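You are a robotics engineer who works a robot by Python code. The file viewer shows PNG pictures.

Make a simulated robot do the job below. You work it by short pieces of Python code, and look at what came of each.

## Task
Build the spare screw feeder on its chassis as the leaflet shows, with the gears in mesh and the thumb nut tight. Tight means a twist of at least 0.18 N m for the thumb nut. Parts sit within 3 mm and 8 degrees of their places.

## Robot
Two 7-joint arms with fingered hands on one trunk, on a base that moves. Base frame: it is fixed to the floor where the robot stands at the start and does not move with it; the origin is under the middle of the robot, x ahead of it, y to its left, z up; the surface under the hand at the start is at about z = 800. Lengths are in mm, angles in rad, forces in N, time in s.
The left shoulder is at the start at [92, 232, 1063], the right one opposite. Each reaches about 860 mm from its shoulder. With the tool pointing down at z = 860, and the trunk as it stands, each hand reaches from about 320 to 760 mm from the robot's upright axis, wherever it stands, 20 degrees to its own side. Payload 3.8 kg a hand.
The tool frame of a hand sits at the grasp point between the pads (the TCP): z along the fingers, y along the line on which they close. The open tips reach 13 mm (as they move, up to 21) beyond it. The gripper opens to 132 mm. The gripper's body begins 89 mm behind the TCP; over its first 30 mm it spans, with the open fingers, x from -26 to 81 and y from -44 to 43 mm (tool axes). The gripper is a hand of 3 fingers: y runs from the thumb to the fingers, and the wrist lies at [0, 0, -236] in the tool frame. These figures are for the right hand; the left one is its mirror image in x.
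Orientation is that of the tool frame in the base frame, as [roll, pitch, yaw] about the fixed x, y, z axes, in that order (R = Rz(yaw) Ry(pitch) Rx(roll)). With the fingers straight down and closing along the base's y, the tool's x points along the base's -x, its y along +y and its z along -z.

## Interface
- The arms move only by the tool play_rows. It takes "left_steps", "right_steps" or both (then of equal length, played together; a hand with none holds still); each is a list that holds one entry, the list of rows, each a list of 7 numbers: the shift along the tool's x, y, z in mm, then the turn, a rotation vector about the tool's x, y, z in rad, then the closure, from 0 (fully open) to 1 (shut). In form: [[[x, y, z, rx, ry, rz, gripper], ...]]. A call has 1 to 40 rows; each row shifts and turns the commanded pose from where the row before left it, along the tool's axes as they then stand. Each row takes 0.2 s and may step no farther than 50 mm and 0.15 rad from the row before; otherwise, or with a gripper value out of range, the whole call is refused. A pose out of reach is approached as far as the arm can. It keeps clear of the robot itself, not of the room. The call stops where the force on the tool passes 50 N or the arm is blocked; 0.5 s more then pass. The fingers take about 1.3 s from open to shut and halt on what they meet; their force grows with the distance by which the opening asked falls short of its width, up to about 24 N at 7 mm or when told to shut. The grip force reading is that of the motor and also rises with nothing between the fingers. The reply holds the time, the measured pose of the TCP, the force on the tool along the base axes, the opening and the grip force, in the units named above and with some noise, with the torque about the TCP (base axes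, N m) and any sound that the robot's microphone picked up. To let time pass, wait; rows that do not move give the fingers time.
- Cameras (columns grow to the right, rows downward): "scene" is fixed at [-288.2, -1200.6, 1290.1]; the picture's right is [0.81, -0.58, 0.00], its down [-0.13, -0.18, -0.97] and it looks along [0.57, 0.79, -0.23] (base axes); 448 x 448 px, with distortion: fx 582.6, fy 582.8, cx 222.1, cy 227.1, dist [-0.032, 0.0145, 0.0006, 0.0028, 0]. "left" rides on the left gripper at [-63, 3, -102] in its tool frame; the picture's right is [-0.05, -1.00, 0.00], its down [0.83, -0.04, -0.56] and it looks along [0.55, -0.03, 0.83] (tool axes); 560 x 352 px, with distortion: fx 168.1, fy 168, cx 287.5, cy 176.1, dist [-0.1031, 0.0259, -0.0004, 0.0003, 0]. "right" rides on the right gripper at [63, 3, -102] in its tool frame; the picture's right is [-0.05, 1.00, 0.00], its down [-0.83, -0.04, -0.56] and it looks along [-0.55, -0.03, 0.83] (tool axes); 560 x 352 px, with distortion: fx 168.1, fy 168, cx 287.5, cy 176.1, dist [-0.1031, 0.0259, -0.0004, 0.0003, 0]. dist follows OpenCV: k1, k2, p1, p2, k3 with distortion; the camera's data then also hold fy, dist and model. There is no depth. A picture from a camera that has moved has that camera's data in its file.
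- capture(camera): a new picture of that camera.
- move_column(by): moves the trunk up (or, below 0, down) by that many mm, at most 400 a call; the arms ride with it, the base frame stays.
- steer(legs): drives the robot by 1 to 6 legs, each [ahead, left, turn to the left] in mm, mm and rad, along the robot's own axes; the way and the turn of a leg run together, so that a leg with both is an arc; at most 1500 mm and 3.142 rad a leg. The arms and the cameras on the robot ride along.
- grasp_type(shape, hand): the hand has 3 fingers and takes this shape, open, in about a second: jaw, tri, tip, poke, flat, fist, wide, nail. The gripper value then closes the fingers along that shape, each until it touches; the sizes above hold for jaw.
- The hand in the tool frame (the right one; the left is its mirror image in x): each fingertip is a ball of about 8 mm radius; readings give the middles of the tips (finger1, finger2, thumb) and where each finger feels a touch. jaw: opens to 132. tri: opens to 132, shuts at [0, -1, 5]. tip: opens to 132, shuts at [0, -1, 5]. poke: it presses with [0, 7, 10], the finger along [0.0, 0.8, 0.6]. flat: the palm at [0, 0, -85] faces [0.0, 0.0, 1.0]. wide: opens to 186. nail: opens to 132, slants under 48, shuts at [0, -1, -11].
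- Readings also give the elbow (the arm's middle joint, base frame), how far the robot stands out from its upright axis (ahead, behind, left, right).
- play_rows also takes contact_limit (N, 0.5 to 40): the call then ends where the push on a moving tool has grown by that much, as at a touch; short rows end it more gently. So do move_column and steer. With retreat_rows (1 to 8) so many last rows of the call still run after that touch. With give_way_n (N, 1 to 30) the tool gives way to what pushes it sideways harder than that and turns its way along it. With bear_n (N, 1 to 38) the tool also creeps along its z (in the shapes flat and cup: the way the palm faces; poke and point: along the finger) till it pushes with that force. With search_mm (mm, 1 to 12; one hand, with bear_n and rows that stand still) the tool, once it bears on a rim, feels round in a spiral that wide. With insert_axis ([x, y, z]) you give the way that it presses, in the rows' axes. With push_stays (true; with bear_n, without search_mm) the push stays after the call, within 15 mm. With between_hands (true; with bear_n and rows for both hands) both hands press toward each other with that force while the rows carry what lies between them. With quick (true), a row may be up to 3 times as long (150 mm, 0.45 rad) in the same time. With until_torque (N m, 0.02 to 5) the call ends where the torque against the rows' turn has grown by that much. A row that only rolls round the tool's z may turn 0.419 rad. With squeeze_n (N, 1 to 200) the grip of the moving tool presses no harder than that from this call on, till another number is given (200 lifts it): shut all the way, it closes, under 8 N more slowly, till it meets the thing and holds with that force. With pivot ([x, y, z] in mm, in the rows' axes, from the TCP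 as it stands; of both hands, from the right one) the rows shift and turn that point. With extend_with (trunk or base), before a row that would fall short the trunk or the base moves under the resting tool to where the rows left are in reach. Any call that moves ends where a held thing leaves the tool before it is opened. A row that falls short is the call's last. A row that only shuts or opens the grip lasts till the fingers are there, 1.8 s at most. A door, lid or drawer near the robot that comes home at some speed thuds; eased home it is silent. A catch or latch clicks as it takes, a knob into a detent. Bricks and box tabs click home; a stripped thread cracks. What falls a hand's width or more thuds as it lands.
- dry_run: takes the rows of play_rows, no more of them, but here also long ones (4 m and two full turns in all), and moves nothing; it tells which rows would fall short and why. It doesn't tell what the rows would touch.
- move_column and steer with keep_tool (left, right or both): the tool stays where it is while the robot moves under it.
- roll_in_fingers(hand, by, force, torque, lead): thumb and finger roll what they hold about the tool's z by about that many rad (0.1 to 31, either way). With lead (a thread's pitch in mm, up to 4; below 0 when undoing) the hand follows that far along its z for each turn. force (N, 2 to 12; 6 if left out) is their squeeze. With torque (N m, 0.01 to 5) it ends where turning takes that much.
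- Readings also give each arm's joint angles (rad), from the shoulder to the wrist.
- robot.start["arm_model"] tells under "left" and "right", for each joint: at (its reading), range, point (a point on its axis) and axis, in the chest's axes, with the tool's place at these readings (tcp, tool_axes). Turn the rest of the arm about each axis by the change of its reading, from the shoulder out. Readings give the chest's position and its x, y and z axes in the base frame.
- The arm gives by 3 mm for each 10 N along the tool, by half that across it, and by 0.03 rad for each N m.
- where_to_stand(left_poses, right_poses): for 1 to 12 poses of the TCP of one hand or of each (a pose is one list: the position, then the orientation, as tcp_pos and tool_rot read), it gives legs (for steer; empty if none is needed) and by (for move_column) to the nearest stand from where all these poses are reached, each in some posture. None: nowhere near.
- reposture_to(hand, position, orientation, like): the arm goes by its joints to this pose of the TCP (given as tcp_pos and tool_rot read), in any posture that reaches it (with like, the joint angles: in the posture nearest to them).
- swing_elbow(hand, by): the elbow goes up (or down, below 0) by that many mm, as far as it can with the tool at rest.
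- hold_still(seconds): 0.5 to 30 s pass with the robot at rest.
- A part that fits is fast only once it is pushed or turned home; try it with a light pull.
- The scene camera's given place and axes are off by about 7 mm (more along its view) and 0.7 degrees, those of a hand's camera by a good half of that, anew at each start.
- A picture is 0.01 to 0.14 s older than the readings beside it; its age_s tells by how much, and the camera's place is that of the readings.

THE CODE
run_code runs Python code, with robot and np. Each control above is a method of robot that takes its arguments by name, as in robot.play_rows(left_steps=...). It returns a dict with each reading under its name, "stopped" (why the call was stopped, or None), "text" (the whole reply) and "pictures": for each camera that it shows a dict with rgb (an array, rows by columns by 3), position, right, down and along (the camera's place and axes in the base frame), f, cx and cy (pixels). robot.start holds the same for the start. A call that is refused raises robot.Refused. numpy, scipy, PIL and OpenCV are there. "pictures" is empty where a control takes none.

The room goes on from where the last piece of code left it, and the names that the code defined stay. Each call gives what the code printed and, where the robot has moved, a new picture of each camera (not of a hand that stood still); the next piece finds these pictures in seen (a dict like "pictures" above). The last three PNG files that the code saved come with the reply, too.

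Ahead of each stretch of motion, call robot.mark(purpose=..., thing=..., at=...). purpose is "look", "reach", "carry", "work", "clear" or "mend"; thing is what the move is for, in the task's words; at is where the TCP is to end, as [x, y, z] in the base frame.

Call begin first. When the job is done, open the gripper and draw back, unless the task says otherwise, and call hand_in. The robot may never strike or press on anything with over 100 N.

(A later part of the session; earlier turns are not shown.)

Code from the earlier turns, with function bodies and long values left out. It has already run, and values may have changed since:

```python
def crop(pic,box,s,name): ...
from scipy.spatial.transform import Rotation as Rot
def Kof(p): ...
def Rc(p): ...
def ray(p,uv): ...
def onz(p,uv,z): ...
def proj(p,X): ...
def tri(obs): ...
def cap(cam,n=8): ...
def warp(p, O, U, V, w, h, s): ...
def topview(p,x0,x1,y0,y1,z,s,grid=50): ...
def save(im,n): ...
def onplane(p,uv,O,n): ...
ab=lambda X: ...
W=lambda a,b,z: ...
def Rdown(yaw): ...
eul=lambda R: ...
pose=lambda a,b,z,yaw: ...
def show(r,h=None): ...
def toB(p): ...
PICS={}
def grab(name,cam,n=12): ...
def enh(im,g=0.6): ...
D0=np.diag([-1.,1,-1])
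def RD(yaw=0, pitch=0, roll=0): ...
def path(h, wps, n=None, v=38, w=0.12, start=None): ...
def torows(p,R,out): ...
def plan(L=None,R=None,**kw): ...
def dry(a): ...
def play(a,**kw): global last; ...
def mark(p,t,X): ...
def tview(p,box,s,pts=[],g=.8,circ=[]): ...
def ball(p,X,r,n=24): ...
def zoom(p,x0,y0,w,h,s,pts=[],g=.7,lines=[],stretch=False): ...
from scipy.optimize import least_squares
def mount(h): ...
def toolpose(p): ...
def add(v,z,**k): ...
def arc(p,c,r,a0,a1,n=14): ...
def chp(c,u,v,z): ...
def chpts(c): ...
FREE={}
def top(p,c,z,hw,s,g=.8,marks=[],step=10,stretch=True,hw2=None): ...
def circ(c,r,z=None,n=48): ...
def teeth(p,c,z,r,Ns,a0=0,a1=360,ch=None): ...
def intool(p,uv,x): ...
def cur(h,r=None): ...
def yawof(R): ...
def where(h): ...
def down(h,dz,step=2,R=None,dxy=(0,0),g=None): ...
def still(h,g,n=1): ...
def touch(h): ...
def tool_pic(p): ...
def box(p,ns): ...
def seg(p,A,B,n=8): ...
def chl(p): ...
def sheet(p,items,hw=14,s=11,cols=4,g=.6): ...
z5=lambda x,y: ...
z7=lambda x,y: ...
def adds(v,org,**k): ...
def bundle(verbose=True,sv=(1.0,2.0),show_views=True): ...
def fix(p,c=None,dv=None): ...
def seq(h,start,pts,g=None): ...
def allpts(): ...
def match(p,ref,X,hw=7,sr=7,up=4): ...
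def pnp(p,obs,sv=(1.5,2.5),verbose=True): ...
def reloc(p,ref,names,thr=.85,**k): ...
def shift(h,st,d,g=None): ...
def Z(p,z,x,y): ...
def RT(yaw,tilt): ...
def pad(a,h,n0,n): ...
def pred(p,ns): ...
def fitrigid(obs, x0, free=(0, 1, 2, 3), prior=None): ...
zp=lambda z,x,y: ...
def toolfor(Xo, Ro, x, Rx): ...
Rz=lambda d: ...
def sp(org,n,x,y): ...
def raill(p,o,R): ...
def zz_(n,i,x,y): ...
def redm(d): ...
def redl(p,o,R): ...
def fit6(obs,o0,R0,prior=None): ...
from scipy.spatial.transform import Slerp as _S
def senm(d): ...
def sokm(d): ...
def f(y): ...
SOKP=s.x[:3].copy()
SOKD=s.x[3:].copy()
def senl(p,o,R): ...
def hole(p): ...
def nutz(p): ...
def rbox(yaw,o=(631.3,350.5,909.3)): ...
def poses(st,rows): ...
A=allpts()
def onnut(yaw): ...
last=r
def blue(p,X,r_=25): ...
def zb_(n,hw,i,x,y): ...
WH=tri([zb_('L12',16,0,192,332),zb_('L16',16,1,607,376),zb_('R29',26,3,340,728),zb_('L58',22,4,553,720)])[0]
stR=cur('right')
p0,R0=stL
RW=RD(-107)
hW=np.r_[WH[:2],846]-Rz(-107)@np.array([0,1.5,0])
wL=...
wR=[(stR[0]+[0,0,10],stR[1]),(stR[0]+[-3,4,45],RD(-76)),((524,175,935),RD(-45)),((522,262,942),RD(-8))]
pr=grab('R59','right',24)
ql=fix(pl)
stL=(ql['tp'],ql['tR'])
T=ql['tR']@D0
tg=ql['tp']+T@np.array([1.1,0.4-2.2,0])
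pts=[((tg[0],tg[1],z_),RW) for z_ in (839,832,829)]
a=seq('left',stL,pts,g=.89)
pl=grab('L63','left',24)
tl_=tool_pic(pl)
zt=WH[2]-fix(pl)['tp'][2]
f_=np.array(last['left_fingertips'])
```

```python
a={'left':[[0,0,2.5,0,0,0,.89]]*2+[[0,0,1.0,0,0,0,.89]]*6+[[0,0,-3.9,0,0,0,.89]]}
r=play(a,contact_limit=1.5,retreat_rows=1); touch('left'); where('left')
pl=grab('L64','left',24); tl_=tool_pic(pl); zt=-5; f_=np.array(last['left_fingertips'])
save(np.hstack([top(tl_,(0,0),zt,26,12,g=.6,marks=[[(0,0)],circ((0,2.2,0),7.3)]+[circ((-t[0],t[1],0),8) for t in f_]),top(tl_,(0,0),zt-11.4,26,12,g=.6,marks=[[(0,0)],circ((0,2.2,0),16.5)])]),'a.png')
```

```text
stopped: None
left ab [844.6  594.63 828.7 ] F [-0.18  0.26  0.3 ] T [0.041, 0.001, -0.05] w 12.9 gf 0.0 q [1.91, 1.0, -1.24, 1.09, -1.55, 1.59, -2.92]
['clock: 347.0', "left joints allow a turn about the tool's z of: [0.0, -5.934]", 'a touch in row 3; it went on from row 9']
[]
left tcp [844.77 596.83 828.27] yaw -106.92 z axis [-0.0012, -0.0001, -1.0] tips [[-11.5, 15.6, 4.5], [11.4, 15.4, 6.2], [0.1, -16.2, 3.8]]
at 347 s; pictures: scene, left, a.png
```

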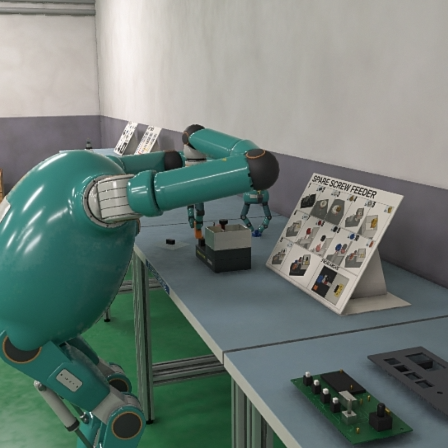

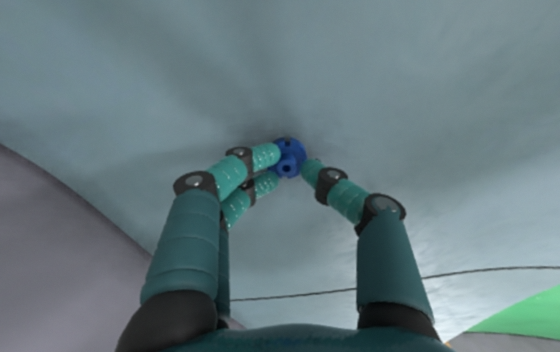

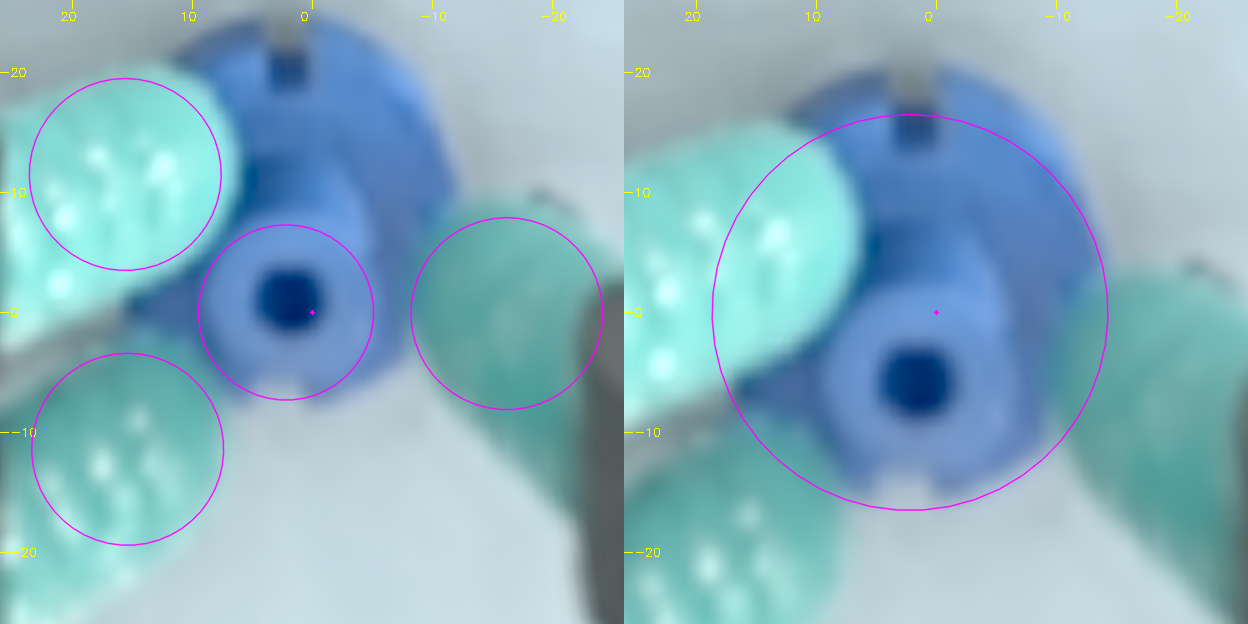

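```python
r=play({'left':[[0,0,2.2,0,0,0,.89],[0,0,1.1,0,0,0,.89]]}); touch('left')
t_=[l for l in last['text'].split('\n') if l.startswith('left_touch')]
if not t_:
    r=play(still('left',1.0,1),squeeze_n=7); touch('left'); print(last['left_fingertips'])
pl=grab('L65','left',24); tl_=tool_pic(pl); zt=-4.3; f_=np.array(last['left_fingertips'])
save(np.hstack([top(tl_,(0,0),zt,26,12,g=.6,marks=[[(0,0)],circ((0,2.2,0),7.3)]+[circ((-t[0],t[1],0),8) for t in f_]),top(tl_,(0,0),zt-11.4,26,12,g=.6,marks=[[(0,0)],circ((0,2.2,0),16.5)])]),'a.png')
```

```text
stopped: None
left ab [847.38 595.1  824.9 ] F [ 0.91 -0.26 -0.1 ] T [0.029, 0.008, -0.02] w 12.9 gf 0.0 q [1.9, 0.99, -1.24, 1.08, -1.56, 1.58, -2.92]
['clock: 347.6', "left joints allow a turn about the tool's z of: [0.0, -5.934]"]
[]
stopped: None
left ab [847.26 595.17 824.8 ] F [ 0.17  0.88 -1.5 ] T [0.028, 0.049, -0.01] w 4.0 gf 5.0 q [1.9, 0.99, -1.24, 1.08, -1.56, 1.58, -2.92]
['clock: 348.5', "left joints allow a turn about the tool's z of: [0.0, -5.934]"]
['left_touch: [[-6.1, 7.5, 4.8], [7.7, 6.0, 6.2], [1.6, -4.6, 4.7]]']
[[-11.5, 10.0, 5.1], [11.9, 10.8, 5.4], [-0.1, -12.3, 4.8]]
at 349 s; pictures: scene, left, a.png
```

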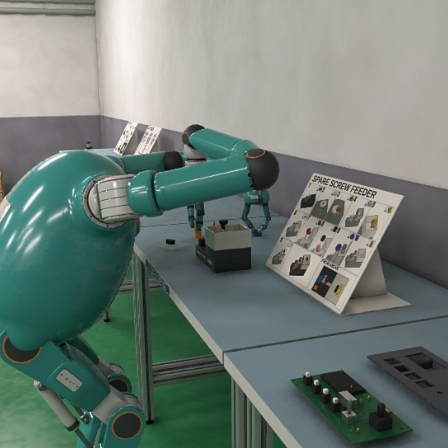

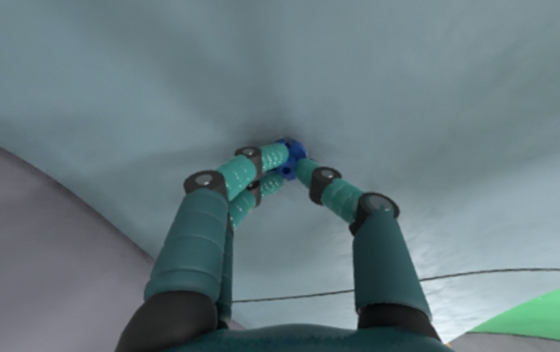

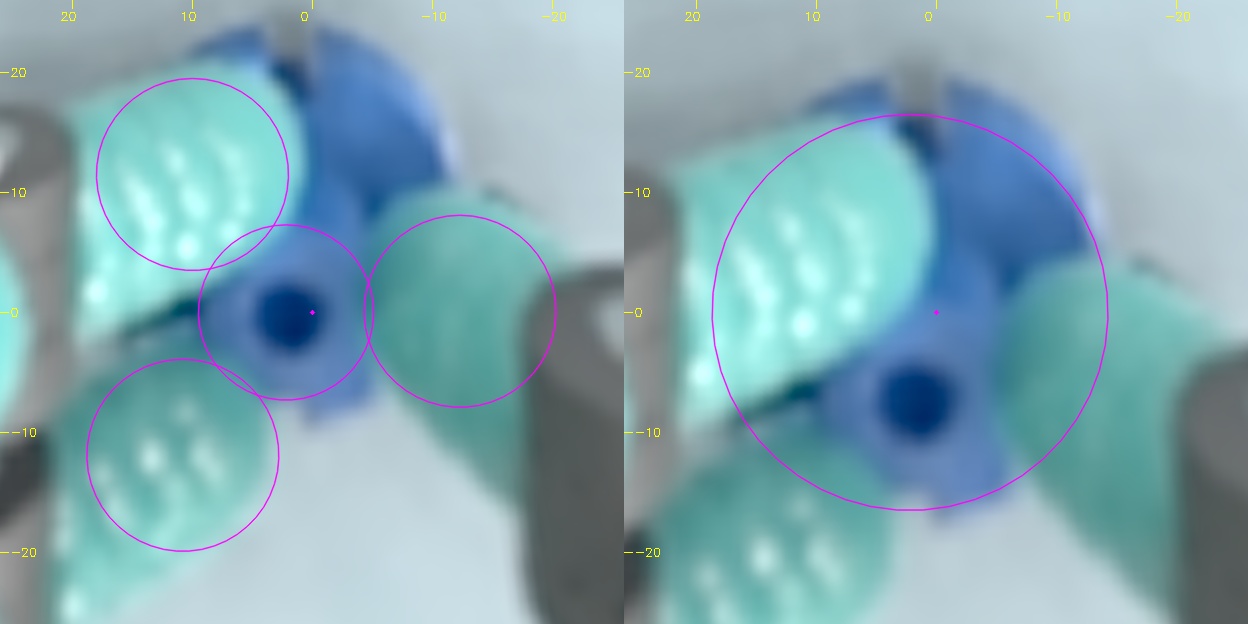

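```python
stL=cur('left'); p0,R0=stL; RWp=RD(-90.1)
hov=np.array([615.0,419,939])
wL=[(p0+[0,0,10],R0),(p0+[-6,-5,40],RD(-106)),((755,520,928),RD(-98)),((645,436,943),RD(-91)),(hov,RWp)]
a={'left':path('left',wL,start=stL,v=27)}; dry(a)
mark('carry','blue wheel',(615,396,917))
r=play(a,squeeze_n=9); touch('left'); where('left')
pl=grab('L66','left',32); pr=grab('R60','right',24)
tl_=tool_pic(pl); zt=-4.3; f_=np.array(last['left_fingertips'])
save(np.hstack([top(tl_,(0,0),zt,26,12,g=.6,marks=[[(0,0)],circ((0,2.2,0),7.3)]+[circ((-t[0],t[1],0),8) for t in f_]),top(tl_,(0,0),zt-11.4,26,12,g=.6,marks=[[(0,0)],circ((0,2.2,0),16.5)])]),'a.png')
it={k:proj(fix(pl),A[k])[0] for k in ['hFL','hBL','hs1','hs2','post','tBL','railF1','lugBL']}
im,O66=sheet(pl,it,hw=12,s=13); save(im,'b.png')
save(zoom(pr,370,140,110,110,9,stretch=True),'c.png')
```

```text
dry: 14 rows; every row is in reach
left fingertips at the last pose, as now bent (base frame): [[712.0, 222.0, 933.0], [720.0, 245.0, 932.0], [695.0, 240.0, 934.0]]
stopped: None
left ab [614.25 418.22 938.5 ] F [ 0.69  0.51 -0.5 ] T [-0.014, 0.048, 0.01] w 2.7 gf 9.2 q [2.1, 1.02, -1.11, 2.02, -1.31, 1.73, -1.63]
['clock: 351.7', "left joints allow a turn about the tool's z of: [1.396, -4.887]"]
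['left_touch: [[-5.8, 7.1, 4.6], [6.9, 6.9, 5.6], [-1.0, -4.0, 4.6]]']
left tcp [615.4  419.88 938.1 ] yaw -90.07 z axis [0.0037, 0.0017, -1.0] tips [[-12.8, 9.2, 4.8], [11.9, 10.8, 5.4], [0.3, -9.8, 3.8]]
at 352 s; pictures: scene, left, a.png, b.png, c.png
```

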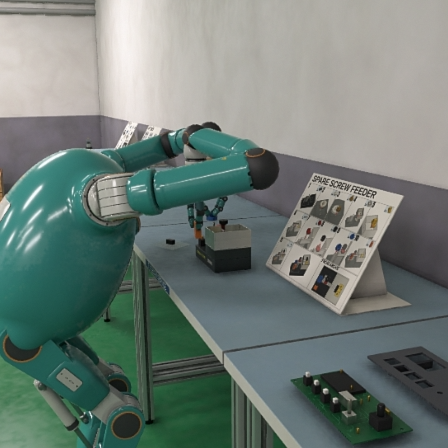

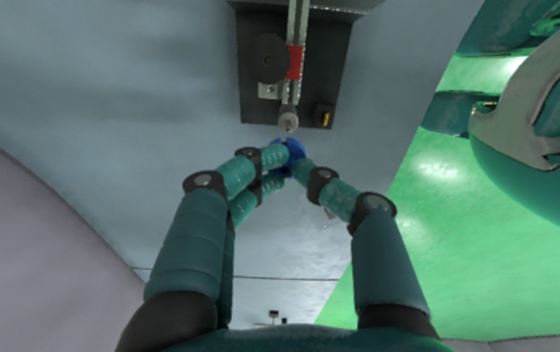

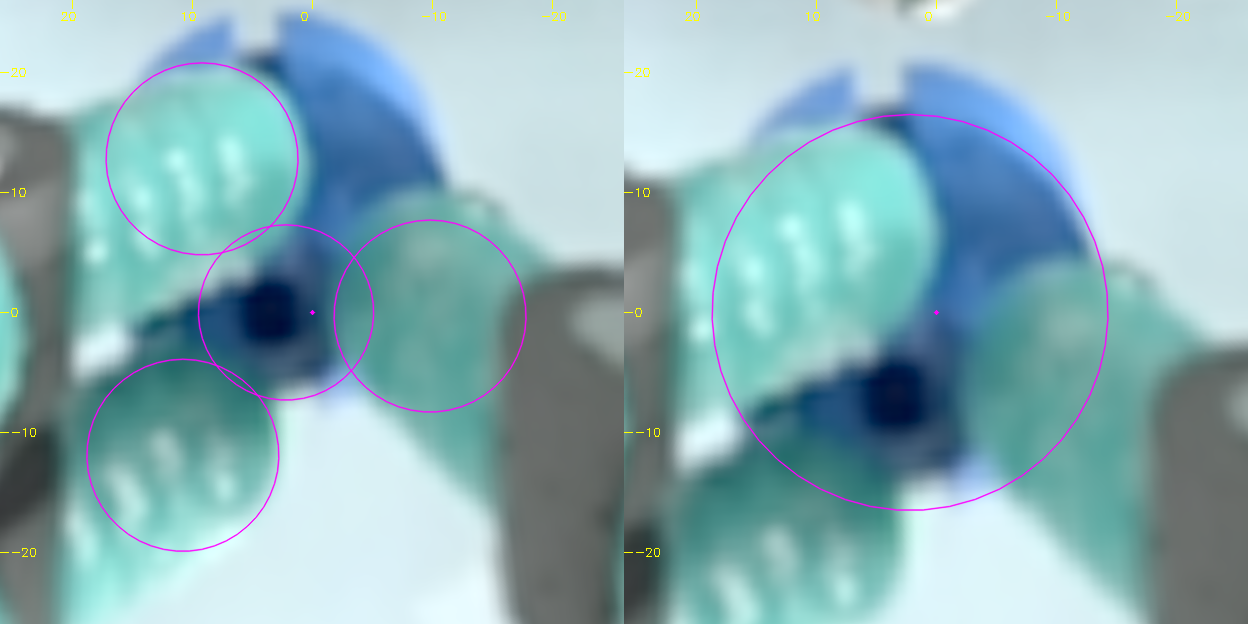

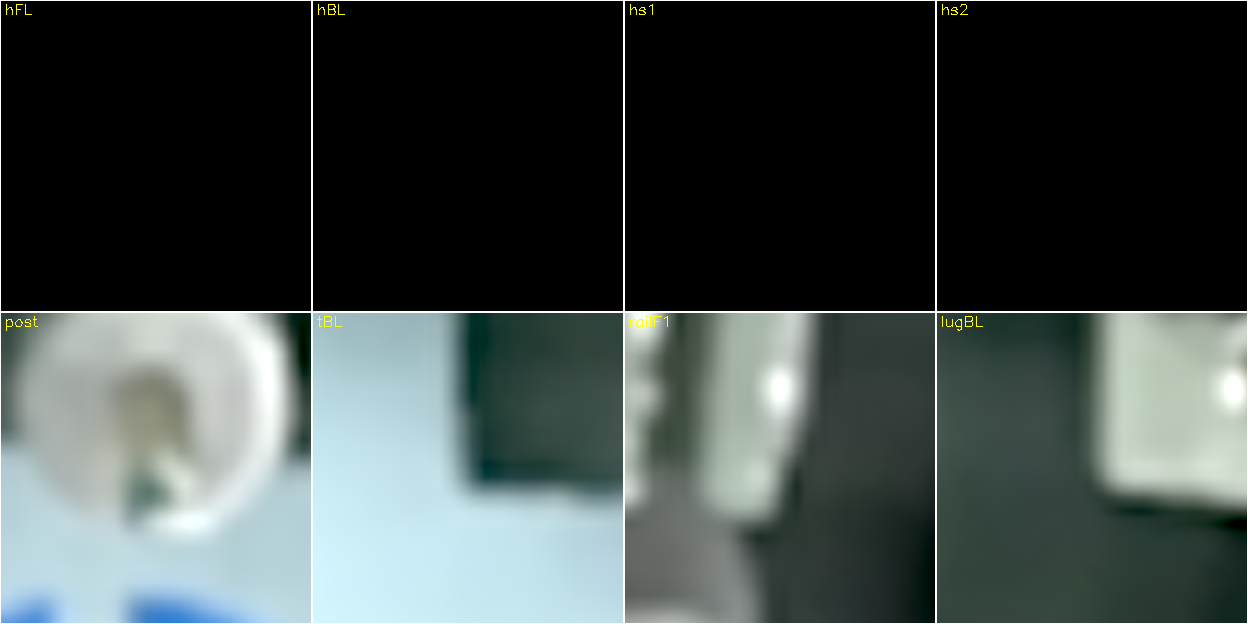

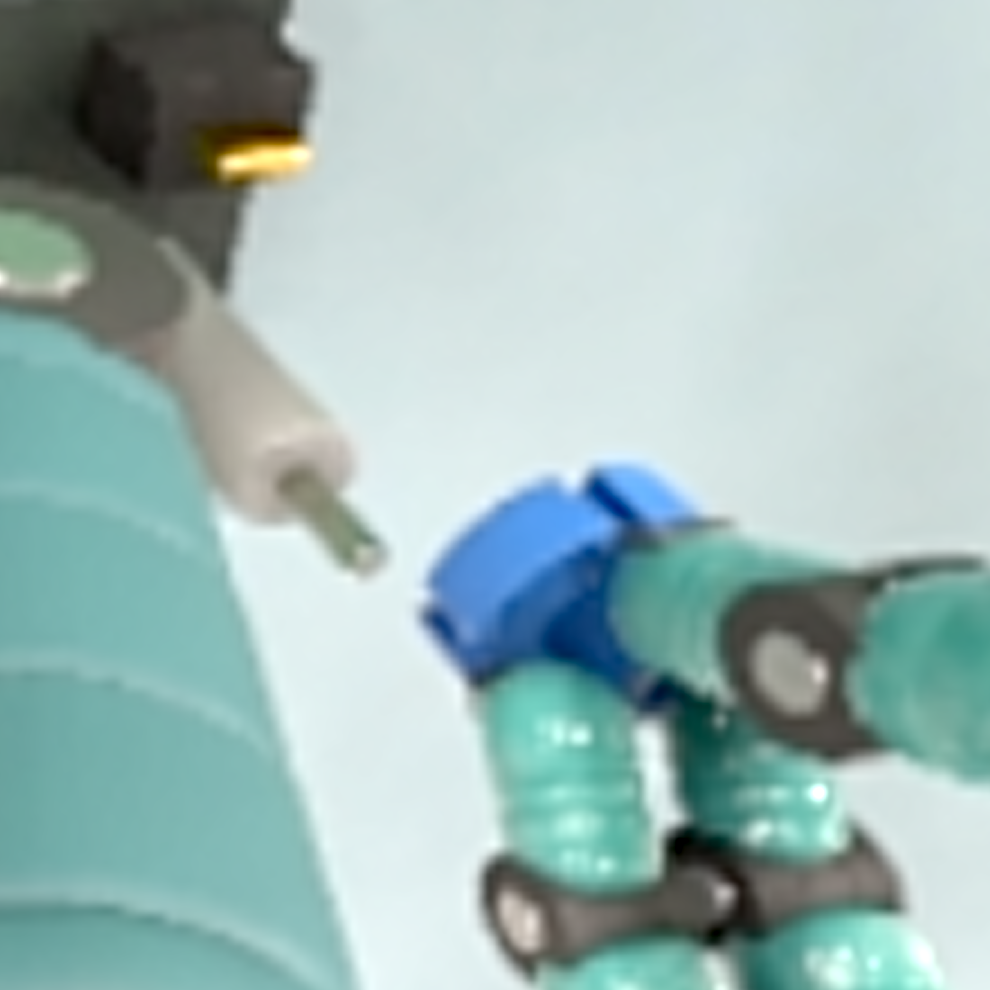

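```python
obs=[(A['post'],sp(O66,'post',165,493)),(A['tBL'],sp(O66,'tBL',466,492)),(A['railF1'],sp(O66,'railF1',773,528)),(A['lugBL'],sp(O66,'lugBL',1095,492))]
it2={k:proj(fix(pl),A[k])[0] for k in ['tFL','stud','gFL','gBL']}
im,O66b=sheet(pl,it2,hw=12,s=13)
A['sokF']=SOKP+[0,0,SOKD[5]]
it3={k:proj(fix(pr),A[k])[0] for k in ['tFL','bFL','hFR','post','sokF','hBL','hBR','railF2']}
im2,O60=sheet(pr,it3,hw=12,s=13); save(np.vstack([im2,im]),'a.png')
zl_=(262,108,14); save(zoom(pl,zl_[0],zl_[1],56,76,14,stretch=True,g=.55),'b.png')
zr_=(400,180,18); save(zoom(pr,zr_[0],zr_[1],56,44,18,stretch=True,g=.7),'c.png')
```

```text
at 352 s; pictures: a.png, b.png, c.png
```

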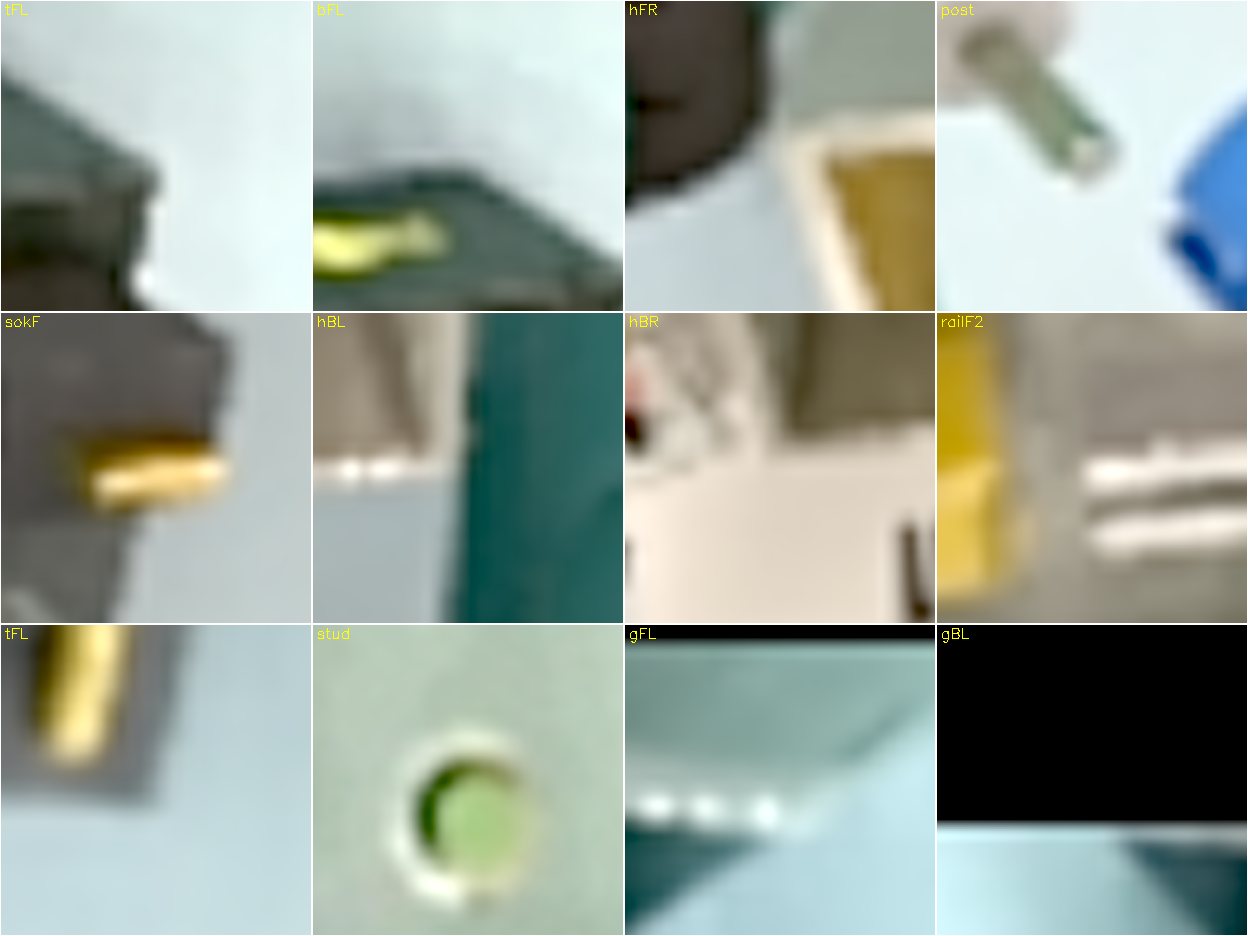

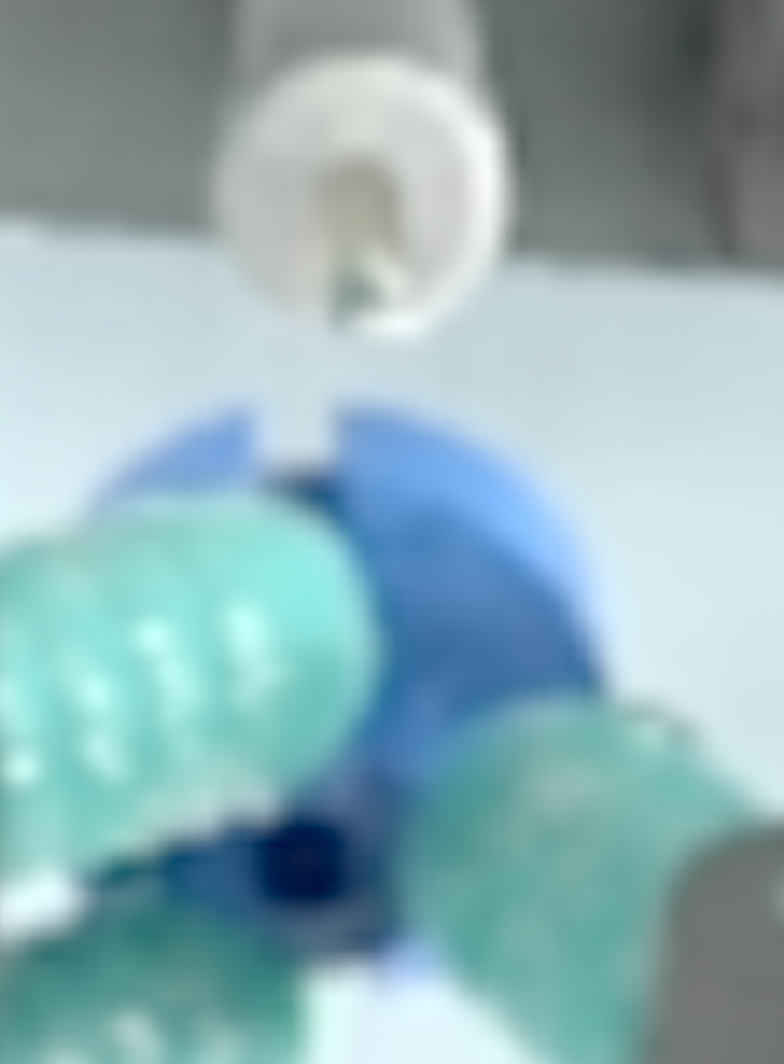

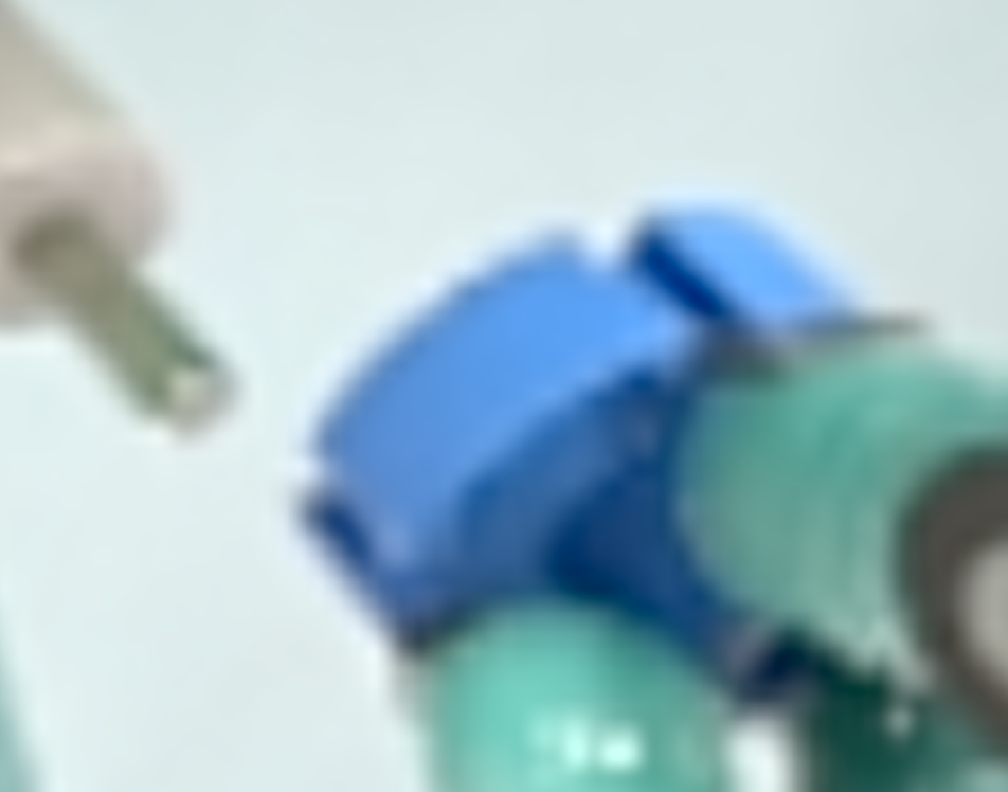

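```python
obs+=[(A['tFL'],sp(O66b,'tFL',158,808-624)),(np.array([631.3,350.4,920.5]),sp(O66b,'stud',480,818-624))]
pnp(pl,obs)
pnp(pr,[(A['tFL'],sp(O60,'tFL',162,172)),(A['hFR'],sp(O60,'hFR',772,124)),(A['post'],sp(O60,'post',1087,155)),(A['sokF'],sp(O60,'sokF',158,482)),(A['hBR'],sp(O60,'hBR',768,465)),(A['railF2'],sp(O60,'railF2',1085,458))])
PT,res=tri([Z(pl,zl_,365,295),Z(pr,zr_,190,392)]); print('shaft tip',PT,res)
print('shaft foot',tri([Z(pl,zl_,361,200),Z(pr,zr_,48,250)]))
def fitwheel(pts_,rims,o0,R0=np.eye(3)):
    def f(y):
        R=Rot.from_rotvec(y[3:6]).as_matrix()@R0; r=[]
        for (c,uv),m in pts_: r+=list((proj(c,y[:3]+R@np.array(m,float))[0]-uv)/.4)
        for (c,uv),h_,rad in rims:
            d=ray(c,uv)[0]; o_=R.T@(c['position']-y[:3]); d=R.T@d; t=(h_-o_[2])/d[2]; r.append((np.hypot(*(o_+t*d)[:2])-rad)/.35)
        return np.array(r)
    s=least_squares(f,np.r_[o0,0,0,0],loss='soft_l1',f_scale=2); R=Rot.from_rotvec(s.x[3:6]).as_matrix()@R0
    print('bottom',s.x[:3],'axis',R[:,2].round(3).tolist(),'yaw %.1f'%np.degrees(np.arctan2(R[1,0],R[0,0])),'+-',np.sqrt(np.diag(np.linalg.pinv(s.jac.T@s.jac))).round(3).tolist(),'res',s.fun.round(1).tolist()); return s.x[:3],R
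L_=lambda x,y:Z(pl,zl_,x,y); R_=lambda x,y:Z(pr,zr_,x,y)
pts_=[(L_(252,402),(2.1,-16.4,0)),(L_(336,403),(-2.1,-16.4,0)),(L_(302,865),(0,0,19.4)),(R_(572,232),(-16.4,-2.1,0)),(R_(640,210),(-16.4,2.1,0)),(R_(312,455),(-2.1,-16.4,0)),(R_(298,495),(2.1,-16.4,0)),(R_(775,670),(0,0,19.4))]
rims=[(L_(*u),0,16.5) for u in [(95,510),(170,432),(420,410),(520,465),(585,560)]]+[(L_(*u),8,16.5) for u in [(430,515),(520,570),(590,665)]]+[(R_(*u),0,16.5) for u in [(370,365),(460,283),(720,200)]]+[(R_(*u),8,16.5) for u in [(460,505),(560,418),(640,372)]]
ow,Rw=fitwheel(pts_,rims,[619,419,914])
def wl(p,o,R): return [proj(fix(p),o+circ((0,0,0),r_,z_)@R.T) for r_,z_ in [(16.5,0),(16.5,8),(7.3,8),(7.3,19.4),(2.9,19.4)]]
save(zoom(pl,zl_[0],zl_[1],56,76,14,stretch=True,g=.55,lines=wl(pl,ow,Rw)),'b.png')
save(zoom(pr,zr_[0],zr_[1],56,44,18,stretch=True,g=.7,lines=wl(pr,ow,Rw)),'c.png')
ql=fix(pl); print('hub top in tool',ql['tR'].T@(ow+Rw@[0,0,19.4]-ql['tp']))
```

```text
dv [ 0.21 -1.61 -0.17 -1.1   1.47  4.08] res [[-0.0, 0.1], [0.2, -0.1], [0.8, -2.2], [0.0, 0.6], [0.0, -0.2], [-0.8, 0.2]] 
 tcp [615.61 418.28 937.93] yaw -89.84 [0.0022, 0.0006, -1.0]
dv [ 0.41 -0.07  0.58 -3.09  1.87  5.94] res [[-0.6, -0.3], [0.1, 1.2], [0.2, -0.1], [0.1, -0.2], [-0.1, -0.4], [0.1, 0.1]] 
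 tcp [522.36 261.44 941.14] yaw -7.63 [-0.0007, -0.0015, -1.0]
shaft tip [616.98 396.12 908.53] [0.09666426558459189, 0.058555401408487424]
shaft foot (array([617.22, 395.  , 893.35]), [0.1679021680301412, 0.11407280042551377])
bottom [617.46 416.52 912.9 ] axis [0.136, 0.156, 0.978] yaw 8.1 +- [0.309, 0.238, 0.384, 0.023, 0.024, 0.023] res [2.5, 1.1, 1.0, 0.5, -3.1, 0.1, -0.2, 2.5, -1.0, 2.1, -0.3, 1.6, -0.2, 1.2, 0.2, -5.4, 0.1, 1.3, 2.1, 1.4, -1.2, -0.8, -0.6, -0.7, 7.0, 10.8, 2.6, -3.8, -2.8, -3.7]
hub top in tool [1.25 4.48 6.06]
at 352 s; pictures: b.png, c.png
```

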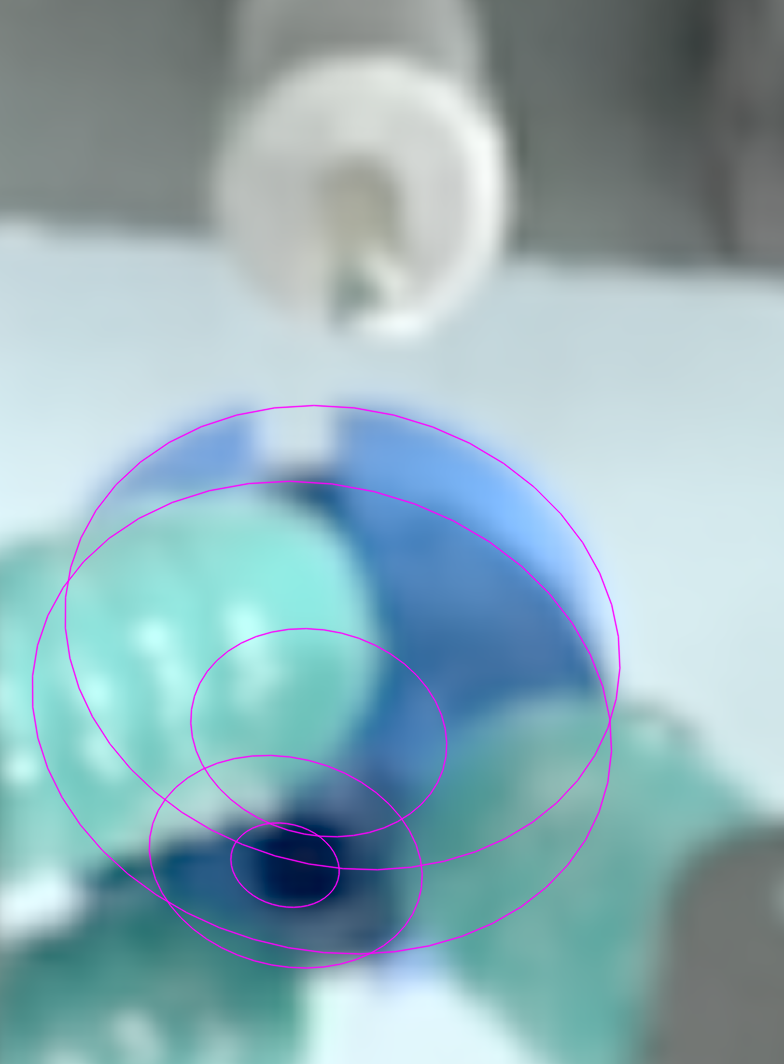

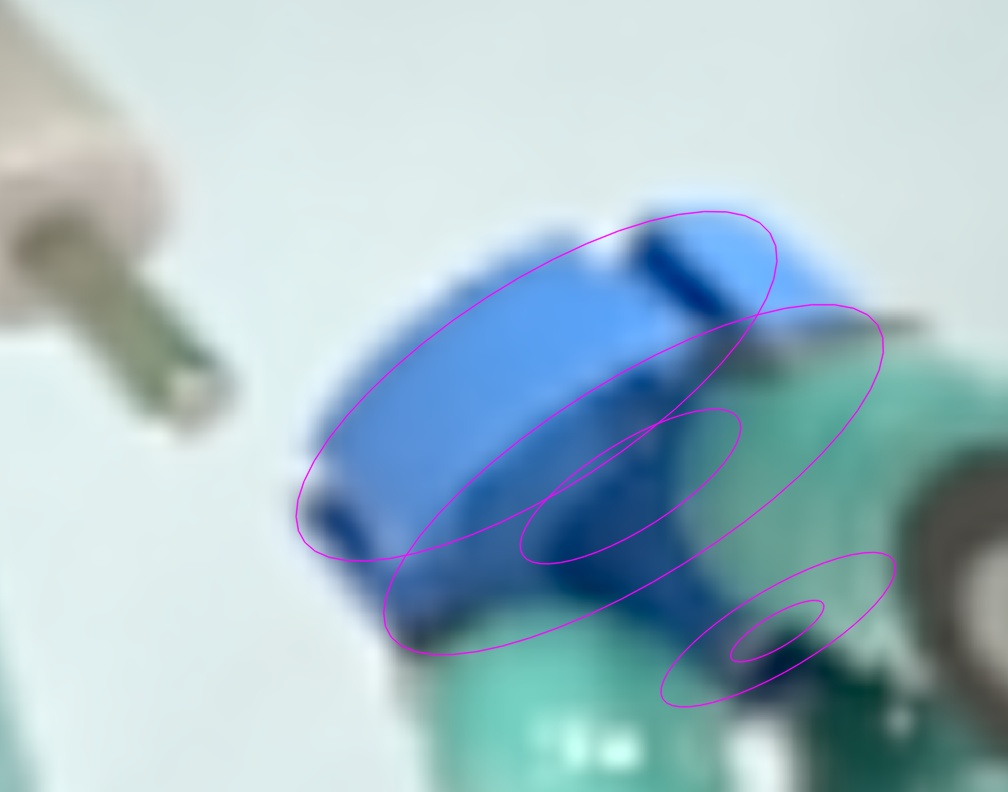

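```python
def fitwheel(pts_,rims,o0,R0=np.eye(3),d0=(16.5,8.7,20.2),sd=(.3,.6,.8)):
    def f(y):
        R=Rot.from_rotvec(y[3:6]).as_matrix()@R0; r=[]; rad,t_,h_=y[6:9]
        for (c,uv),m in pts_:
            m=np.array([m[0],m[1],[0,t_,h_][m[2]]],float); 
            if m[0] or m[1]: m[:2]*=rad/np.hypot(*m[:2])
            r+=list((proj(c,y[:3]+R@m)[0]-uv)/.5)
        for (c,uv),lv in rims:
            E=proj(c,y[:3]+circ((0,0,0),rad,[0,t_][lv],n=181)@R.T); a_,b_=E[:-1],E[1:]; v=b_-a_
            u=np.clip(((uv-a_)*v).sum(1)/(v*v).sum(1),0,1); dd=uv-(a_+u[:,None]*v); i=np.hypot(*dd.T).argmin()
            r.append((dd[i,0]*v[i,1]-dd[i,1]*v[i,0])/np.hypot(*v[i])/.35)
        return np.r_[r,(y[6:9]-d0)/np.array(sd)]
    s=least_squares(f,np.r_[o0,0,0,0,d0],loss='soft_l1',f_scale=2); R=Rot.from_rotvec(s.x[3:6]).as_matrix()@R0
    print('bottom',s.x[:3],'axis',R[:,2].round(3).tolist(),'yaw %.1f'%np.degrees(np.arctan2(R[1,0],R[0,0])),'dims',s.x[6:],'+-',np.sqrt(np.diag(np.linalg.pinv(s.jac.T@s.jac))).round(3).tolist(),'res',s.fun.round(1).tolist()); return s.x[:3],R,s.x[6:]
pts_=[(L_(252,402),(2.1,-16.4,0)),(L_(336,403),(-2.1,-16.4,0)),(L_(302,865),(0,0,2)),(R_(572,232),(-16.4,-2.1,0)),(R_(645,211),(-16.4,2.1,0)),(R_(312,455),(-2.1,-16.4,0)),(R_(298,495),(2.1,-16.4,0)),(R_(402,600),(-2.1,-16.4,1)),(R_(400,645),(2.1,-16.4,1))]
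rims=[(L_(*u),0) for u in [(95,510),(170,432),(420,410),(520,465),(585,560)]]+[(L_(*u),1) for u in [(430,515),(520,570),(590,665)]]+[(R_(*u),0) for u in [(370,365),(460,283),(720,200)]]+[(R_(*u),1) for u in [(460,505),(560,418),(640,372)]]
ow,Rw,WD=fitwheel(pts_,rims,[619,419,914])
def wl(p,o,R): return [proj(fix(p),o+circ((0,0,0),r_,z_)@R.T) for r_,z_ in [(WD[0],0),(WD[0],WD[1]),(7.3,WD[1]),(7.3,WD[2]),(2.9,WD[2])]]
save(zoom(pl,zl_[0],zl_[1],56,76,14,stretch=True,g=.55,lines=wl(pl,ow,Rw)),'b.png')
save(zoom(pr,zr_[0],zr_[1],56,44,18,stretch=True,g=.7,lines=wl(pr,ow,Rw)),'c.png')
ql=fix(pl); print('hub top in tool',ql['tR'].T@(ow+Rw@[0,0,WD[2]]-ql['tp']))
save(np.hstack([zoom(PICS[n],262,130,56,56,11,stretch=True,g=.55) for n in ('L65','L66')]),'a.png')
```

```text
bottom [617.98 417.22 912.67] axis [0.078, 0.095, 0.992] yaw 8.3 dims [16.85 10.18 20.  ] +- [0.288, 0.321, 0.326, 0.024, 0.023, 0.022, 0.194, 0.367, 0.543] res [0.9, 0.7, -0.1, -0.1, -1.0, 0.0, -1.0, 0.3, -1.8, 0.1, -1.2, 0.3, -0.8, 0.3, 0.9, -2.6, -0.3, -3.1, 1.4, -1.0, -1.6, -1.2, 1.2, 0.1, 0.5, 1.2, 0.2, -1.0, -0.5, -0.3, -0.5, -0.3, 1.2, 2.5, -0.3]
hub top in tool [0.83 3.91 5.42]
at 352 s; pictures: b.png, c.png, a.png
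```

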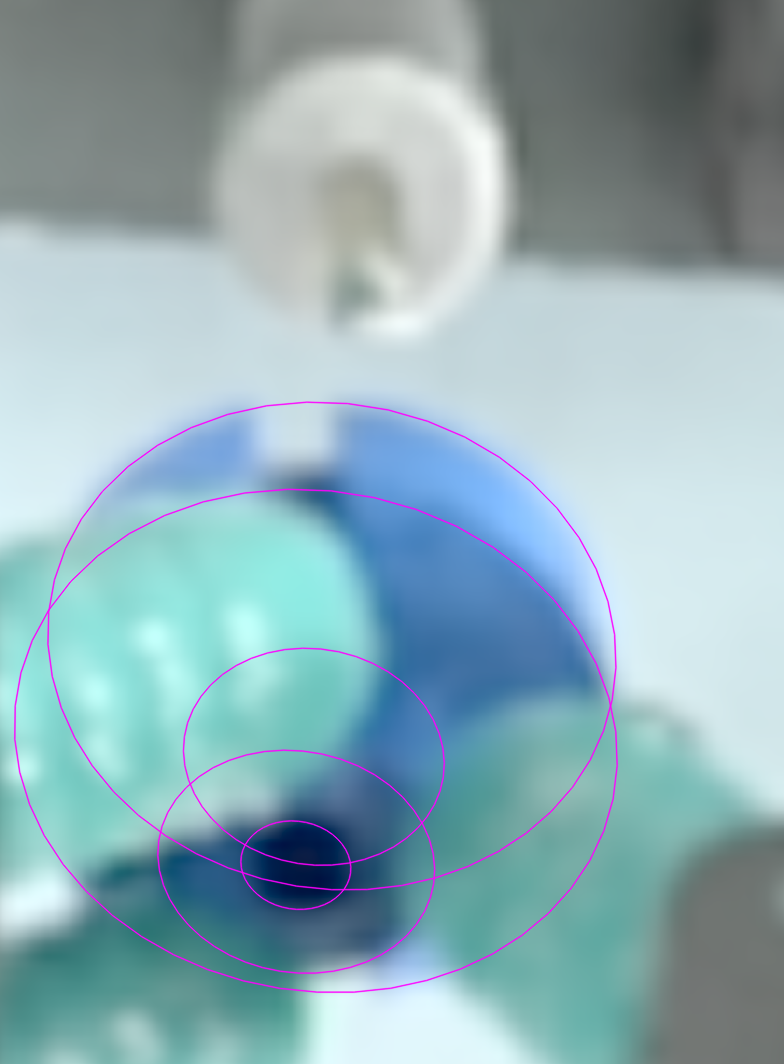

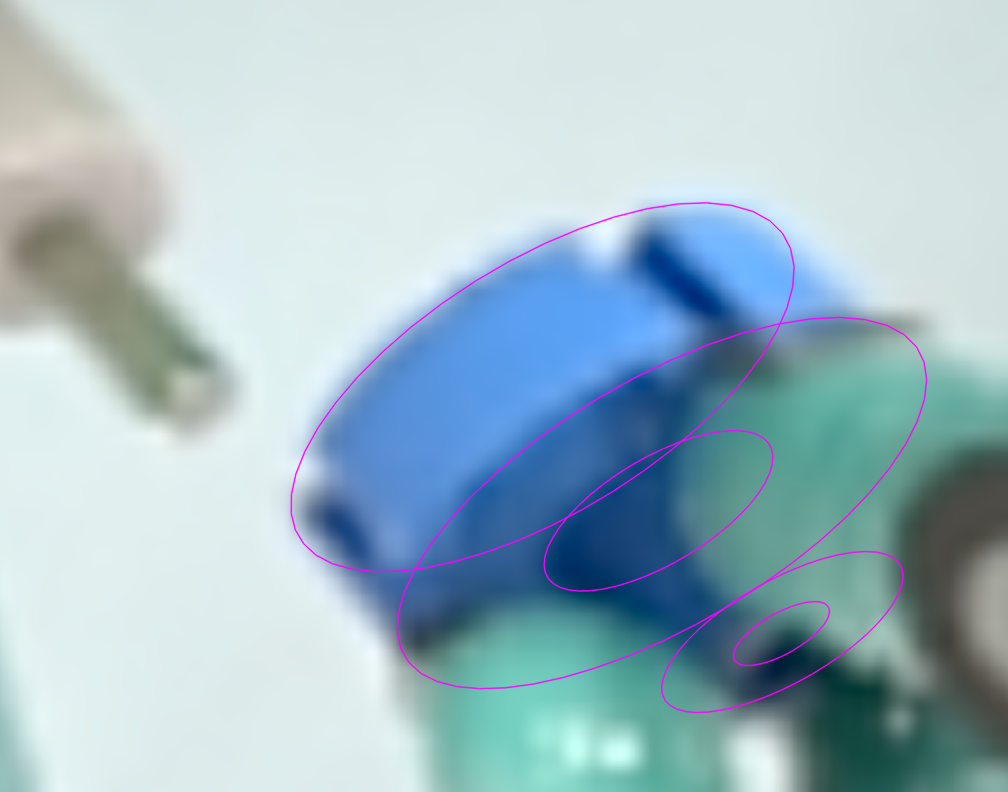

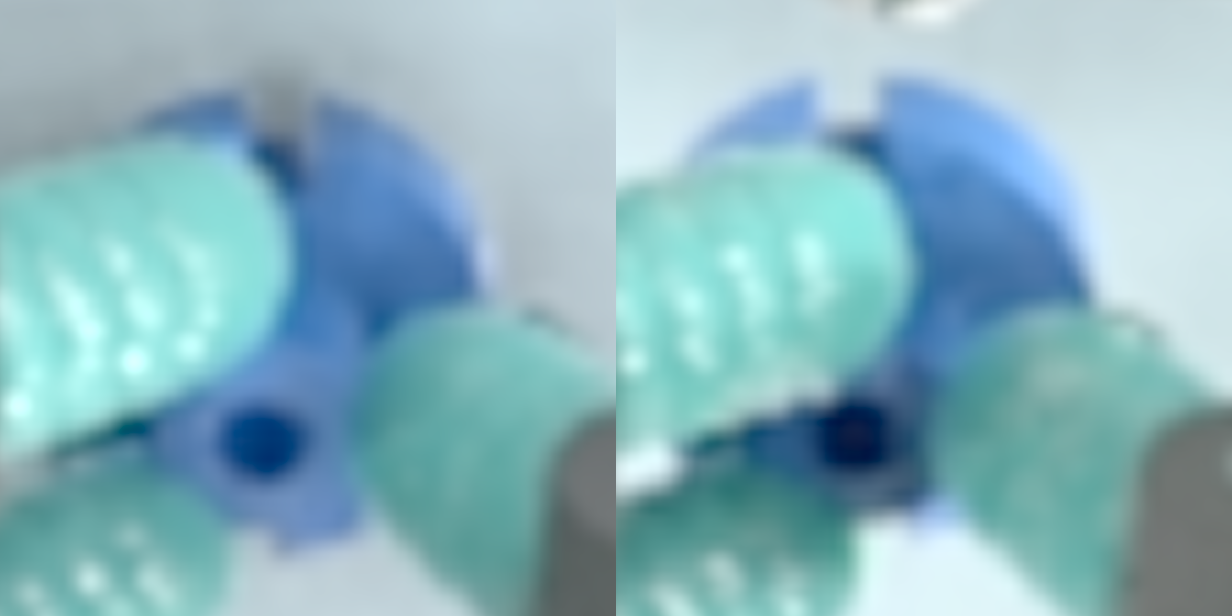

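```python
axw=np.array([.068,.082,1]); axw/=np.linalg.norm(axw)
Q=Rot.from_rotvec(np.cross(axw,[0,0,1])).as_matrix(); Q=Rz(-9.3)@Q
ql=fix(pl); stL=(ql['tp'],ql['tR'])
WT=ql['tR'].T@(ow-ql['tp']); WR=ql['tR'].T@Q.T@Rz(-1.2)   # wheel in the tool frame
tgt=np.array([PT[0],PT[1],911.3]); R1_=Q@ql['tR']; p1=tgt-R1_@WT; print(p1,yawof(R1_),R1_[:,2])
sl_=_S([0,1],Rot.from_matrix([ql['tR'],R1_]))
r=play(seq('left',stL,[(ql['tp']+(p1-ql['tp'])*f_+[0,0,u_],sl_(g_).as_matrix()) for f_,g_,u_ in ((.3,.45,1.5),(.8,.9,1.5),(1,1,0))])); touch('left')
pl=grab('L67','left',24); pr=grab('R61','right',24)
FREE['sokF']=A['sokF']; FREE['tip']=PT
reloc(pr,PICS['R60'],['tFL','bFL','hFR','sokF','hBR','railF2'],thr=.8)
FREE['nuth']=onz(fix(PICS['L66']),sp(O66b,'stud',470,812-624),923.5)
reloc(pl,PICS['L66'],['tBL','tFL','railF1','lugBL','nuth','sokF','dow'],thr=.75)
ql=fix(pl); o1=ql['tp']+ql['tR']@WT; R1w=ql['tR']@WR; print('wheel bottom',o1,R1w[:,2],'tip',PT)
save(zoom(pl,zl_[0],zl_[1],56,76,14,stretch=True,g=.55,lines=wl(pl,o1,R1w)),'b.png')
zr_=(388,176,18); save(zoom(pr,zr_[0],zr_[1],56,44,18,stretch=True,g=.7,lines=wl(pr,o1,R1w)),'c.png'); save(zoom(pr,zr_[0],zr_[1],56,44,18,stretch=True,g=.7),'a.png')
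```

```text
[612.81 395.8  936.34] -99.30667676644354 [ 0.08  0.07 -0.99]
stopped: None
left ab [613.26 396.23 935.7 ] F [ 0.48  0.14 -0.1 ] T [0.001, -0.041, -0.01] w 2.7 gf 8.8 q [2.18, 0.93, -1.17, 2.03, -1.35, 1.75, -1.7]
['clock: 352.8', "left joints allow a turn about the tool's z of: [1.222, -4.887]"]
['left_touch: [[-6.3, 6.8, 5.3], [7.7, 6.7, 6.3], [-1.0, -3.9, 4.8]]']
[('tFL', 1.0), ('bFL', 1.0), ('hFR', 1.0), ('sokF', 0.98), ('hBR', 1.0), ('railF2', 0.97)]
dv [ 0.05  0.11  0.54 -2.79  0.62  3.79] res [[-0.1, -0.1], [0.0, -0.1], [-0.1, 0.3], [-0.2, -0.2], [0.1, 0.1], [0.5, 0.0]] 
 tcp [522.2  261.63 941.11] yaw -7.76 [0.0007, -0.0014, -1.0]
[('tBL', 0.95), ('tFL', 0.91), ('railF1', 0.86), ('lugBL', 0.72), ('nuth', 0.5), ('sokF', 0.88), ('dow', 0.58)]
dv [-0.31 -0.63  1.15 -2.77  2.45  5.98] res [[0.3, 0.1], [1.5, -2.0], [-2.2, 7.4], [0.1, -0.5]] 
 tcp [613.49 396.85 937.7 ] yaw -99.29 [0.0755, 0.0639, -0.9951]
wheel bottom [617.49 397.03 912.62] [0.01 0.01 1.  ] tip [616.98 396.12 908.53]
at 353 s; pictures: scene, left, b.png, c.png, a.png
```

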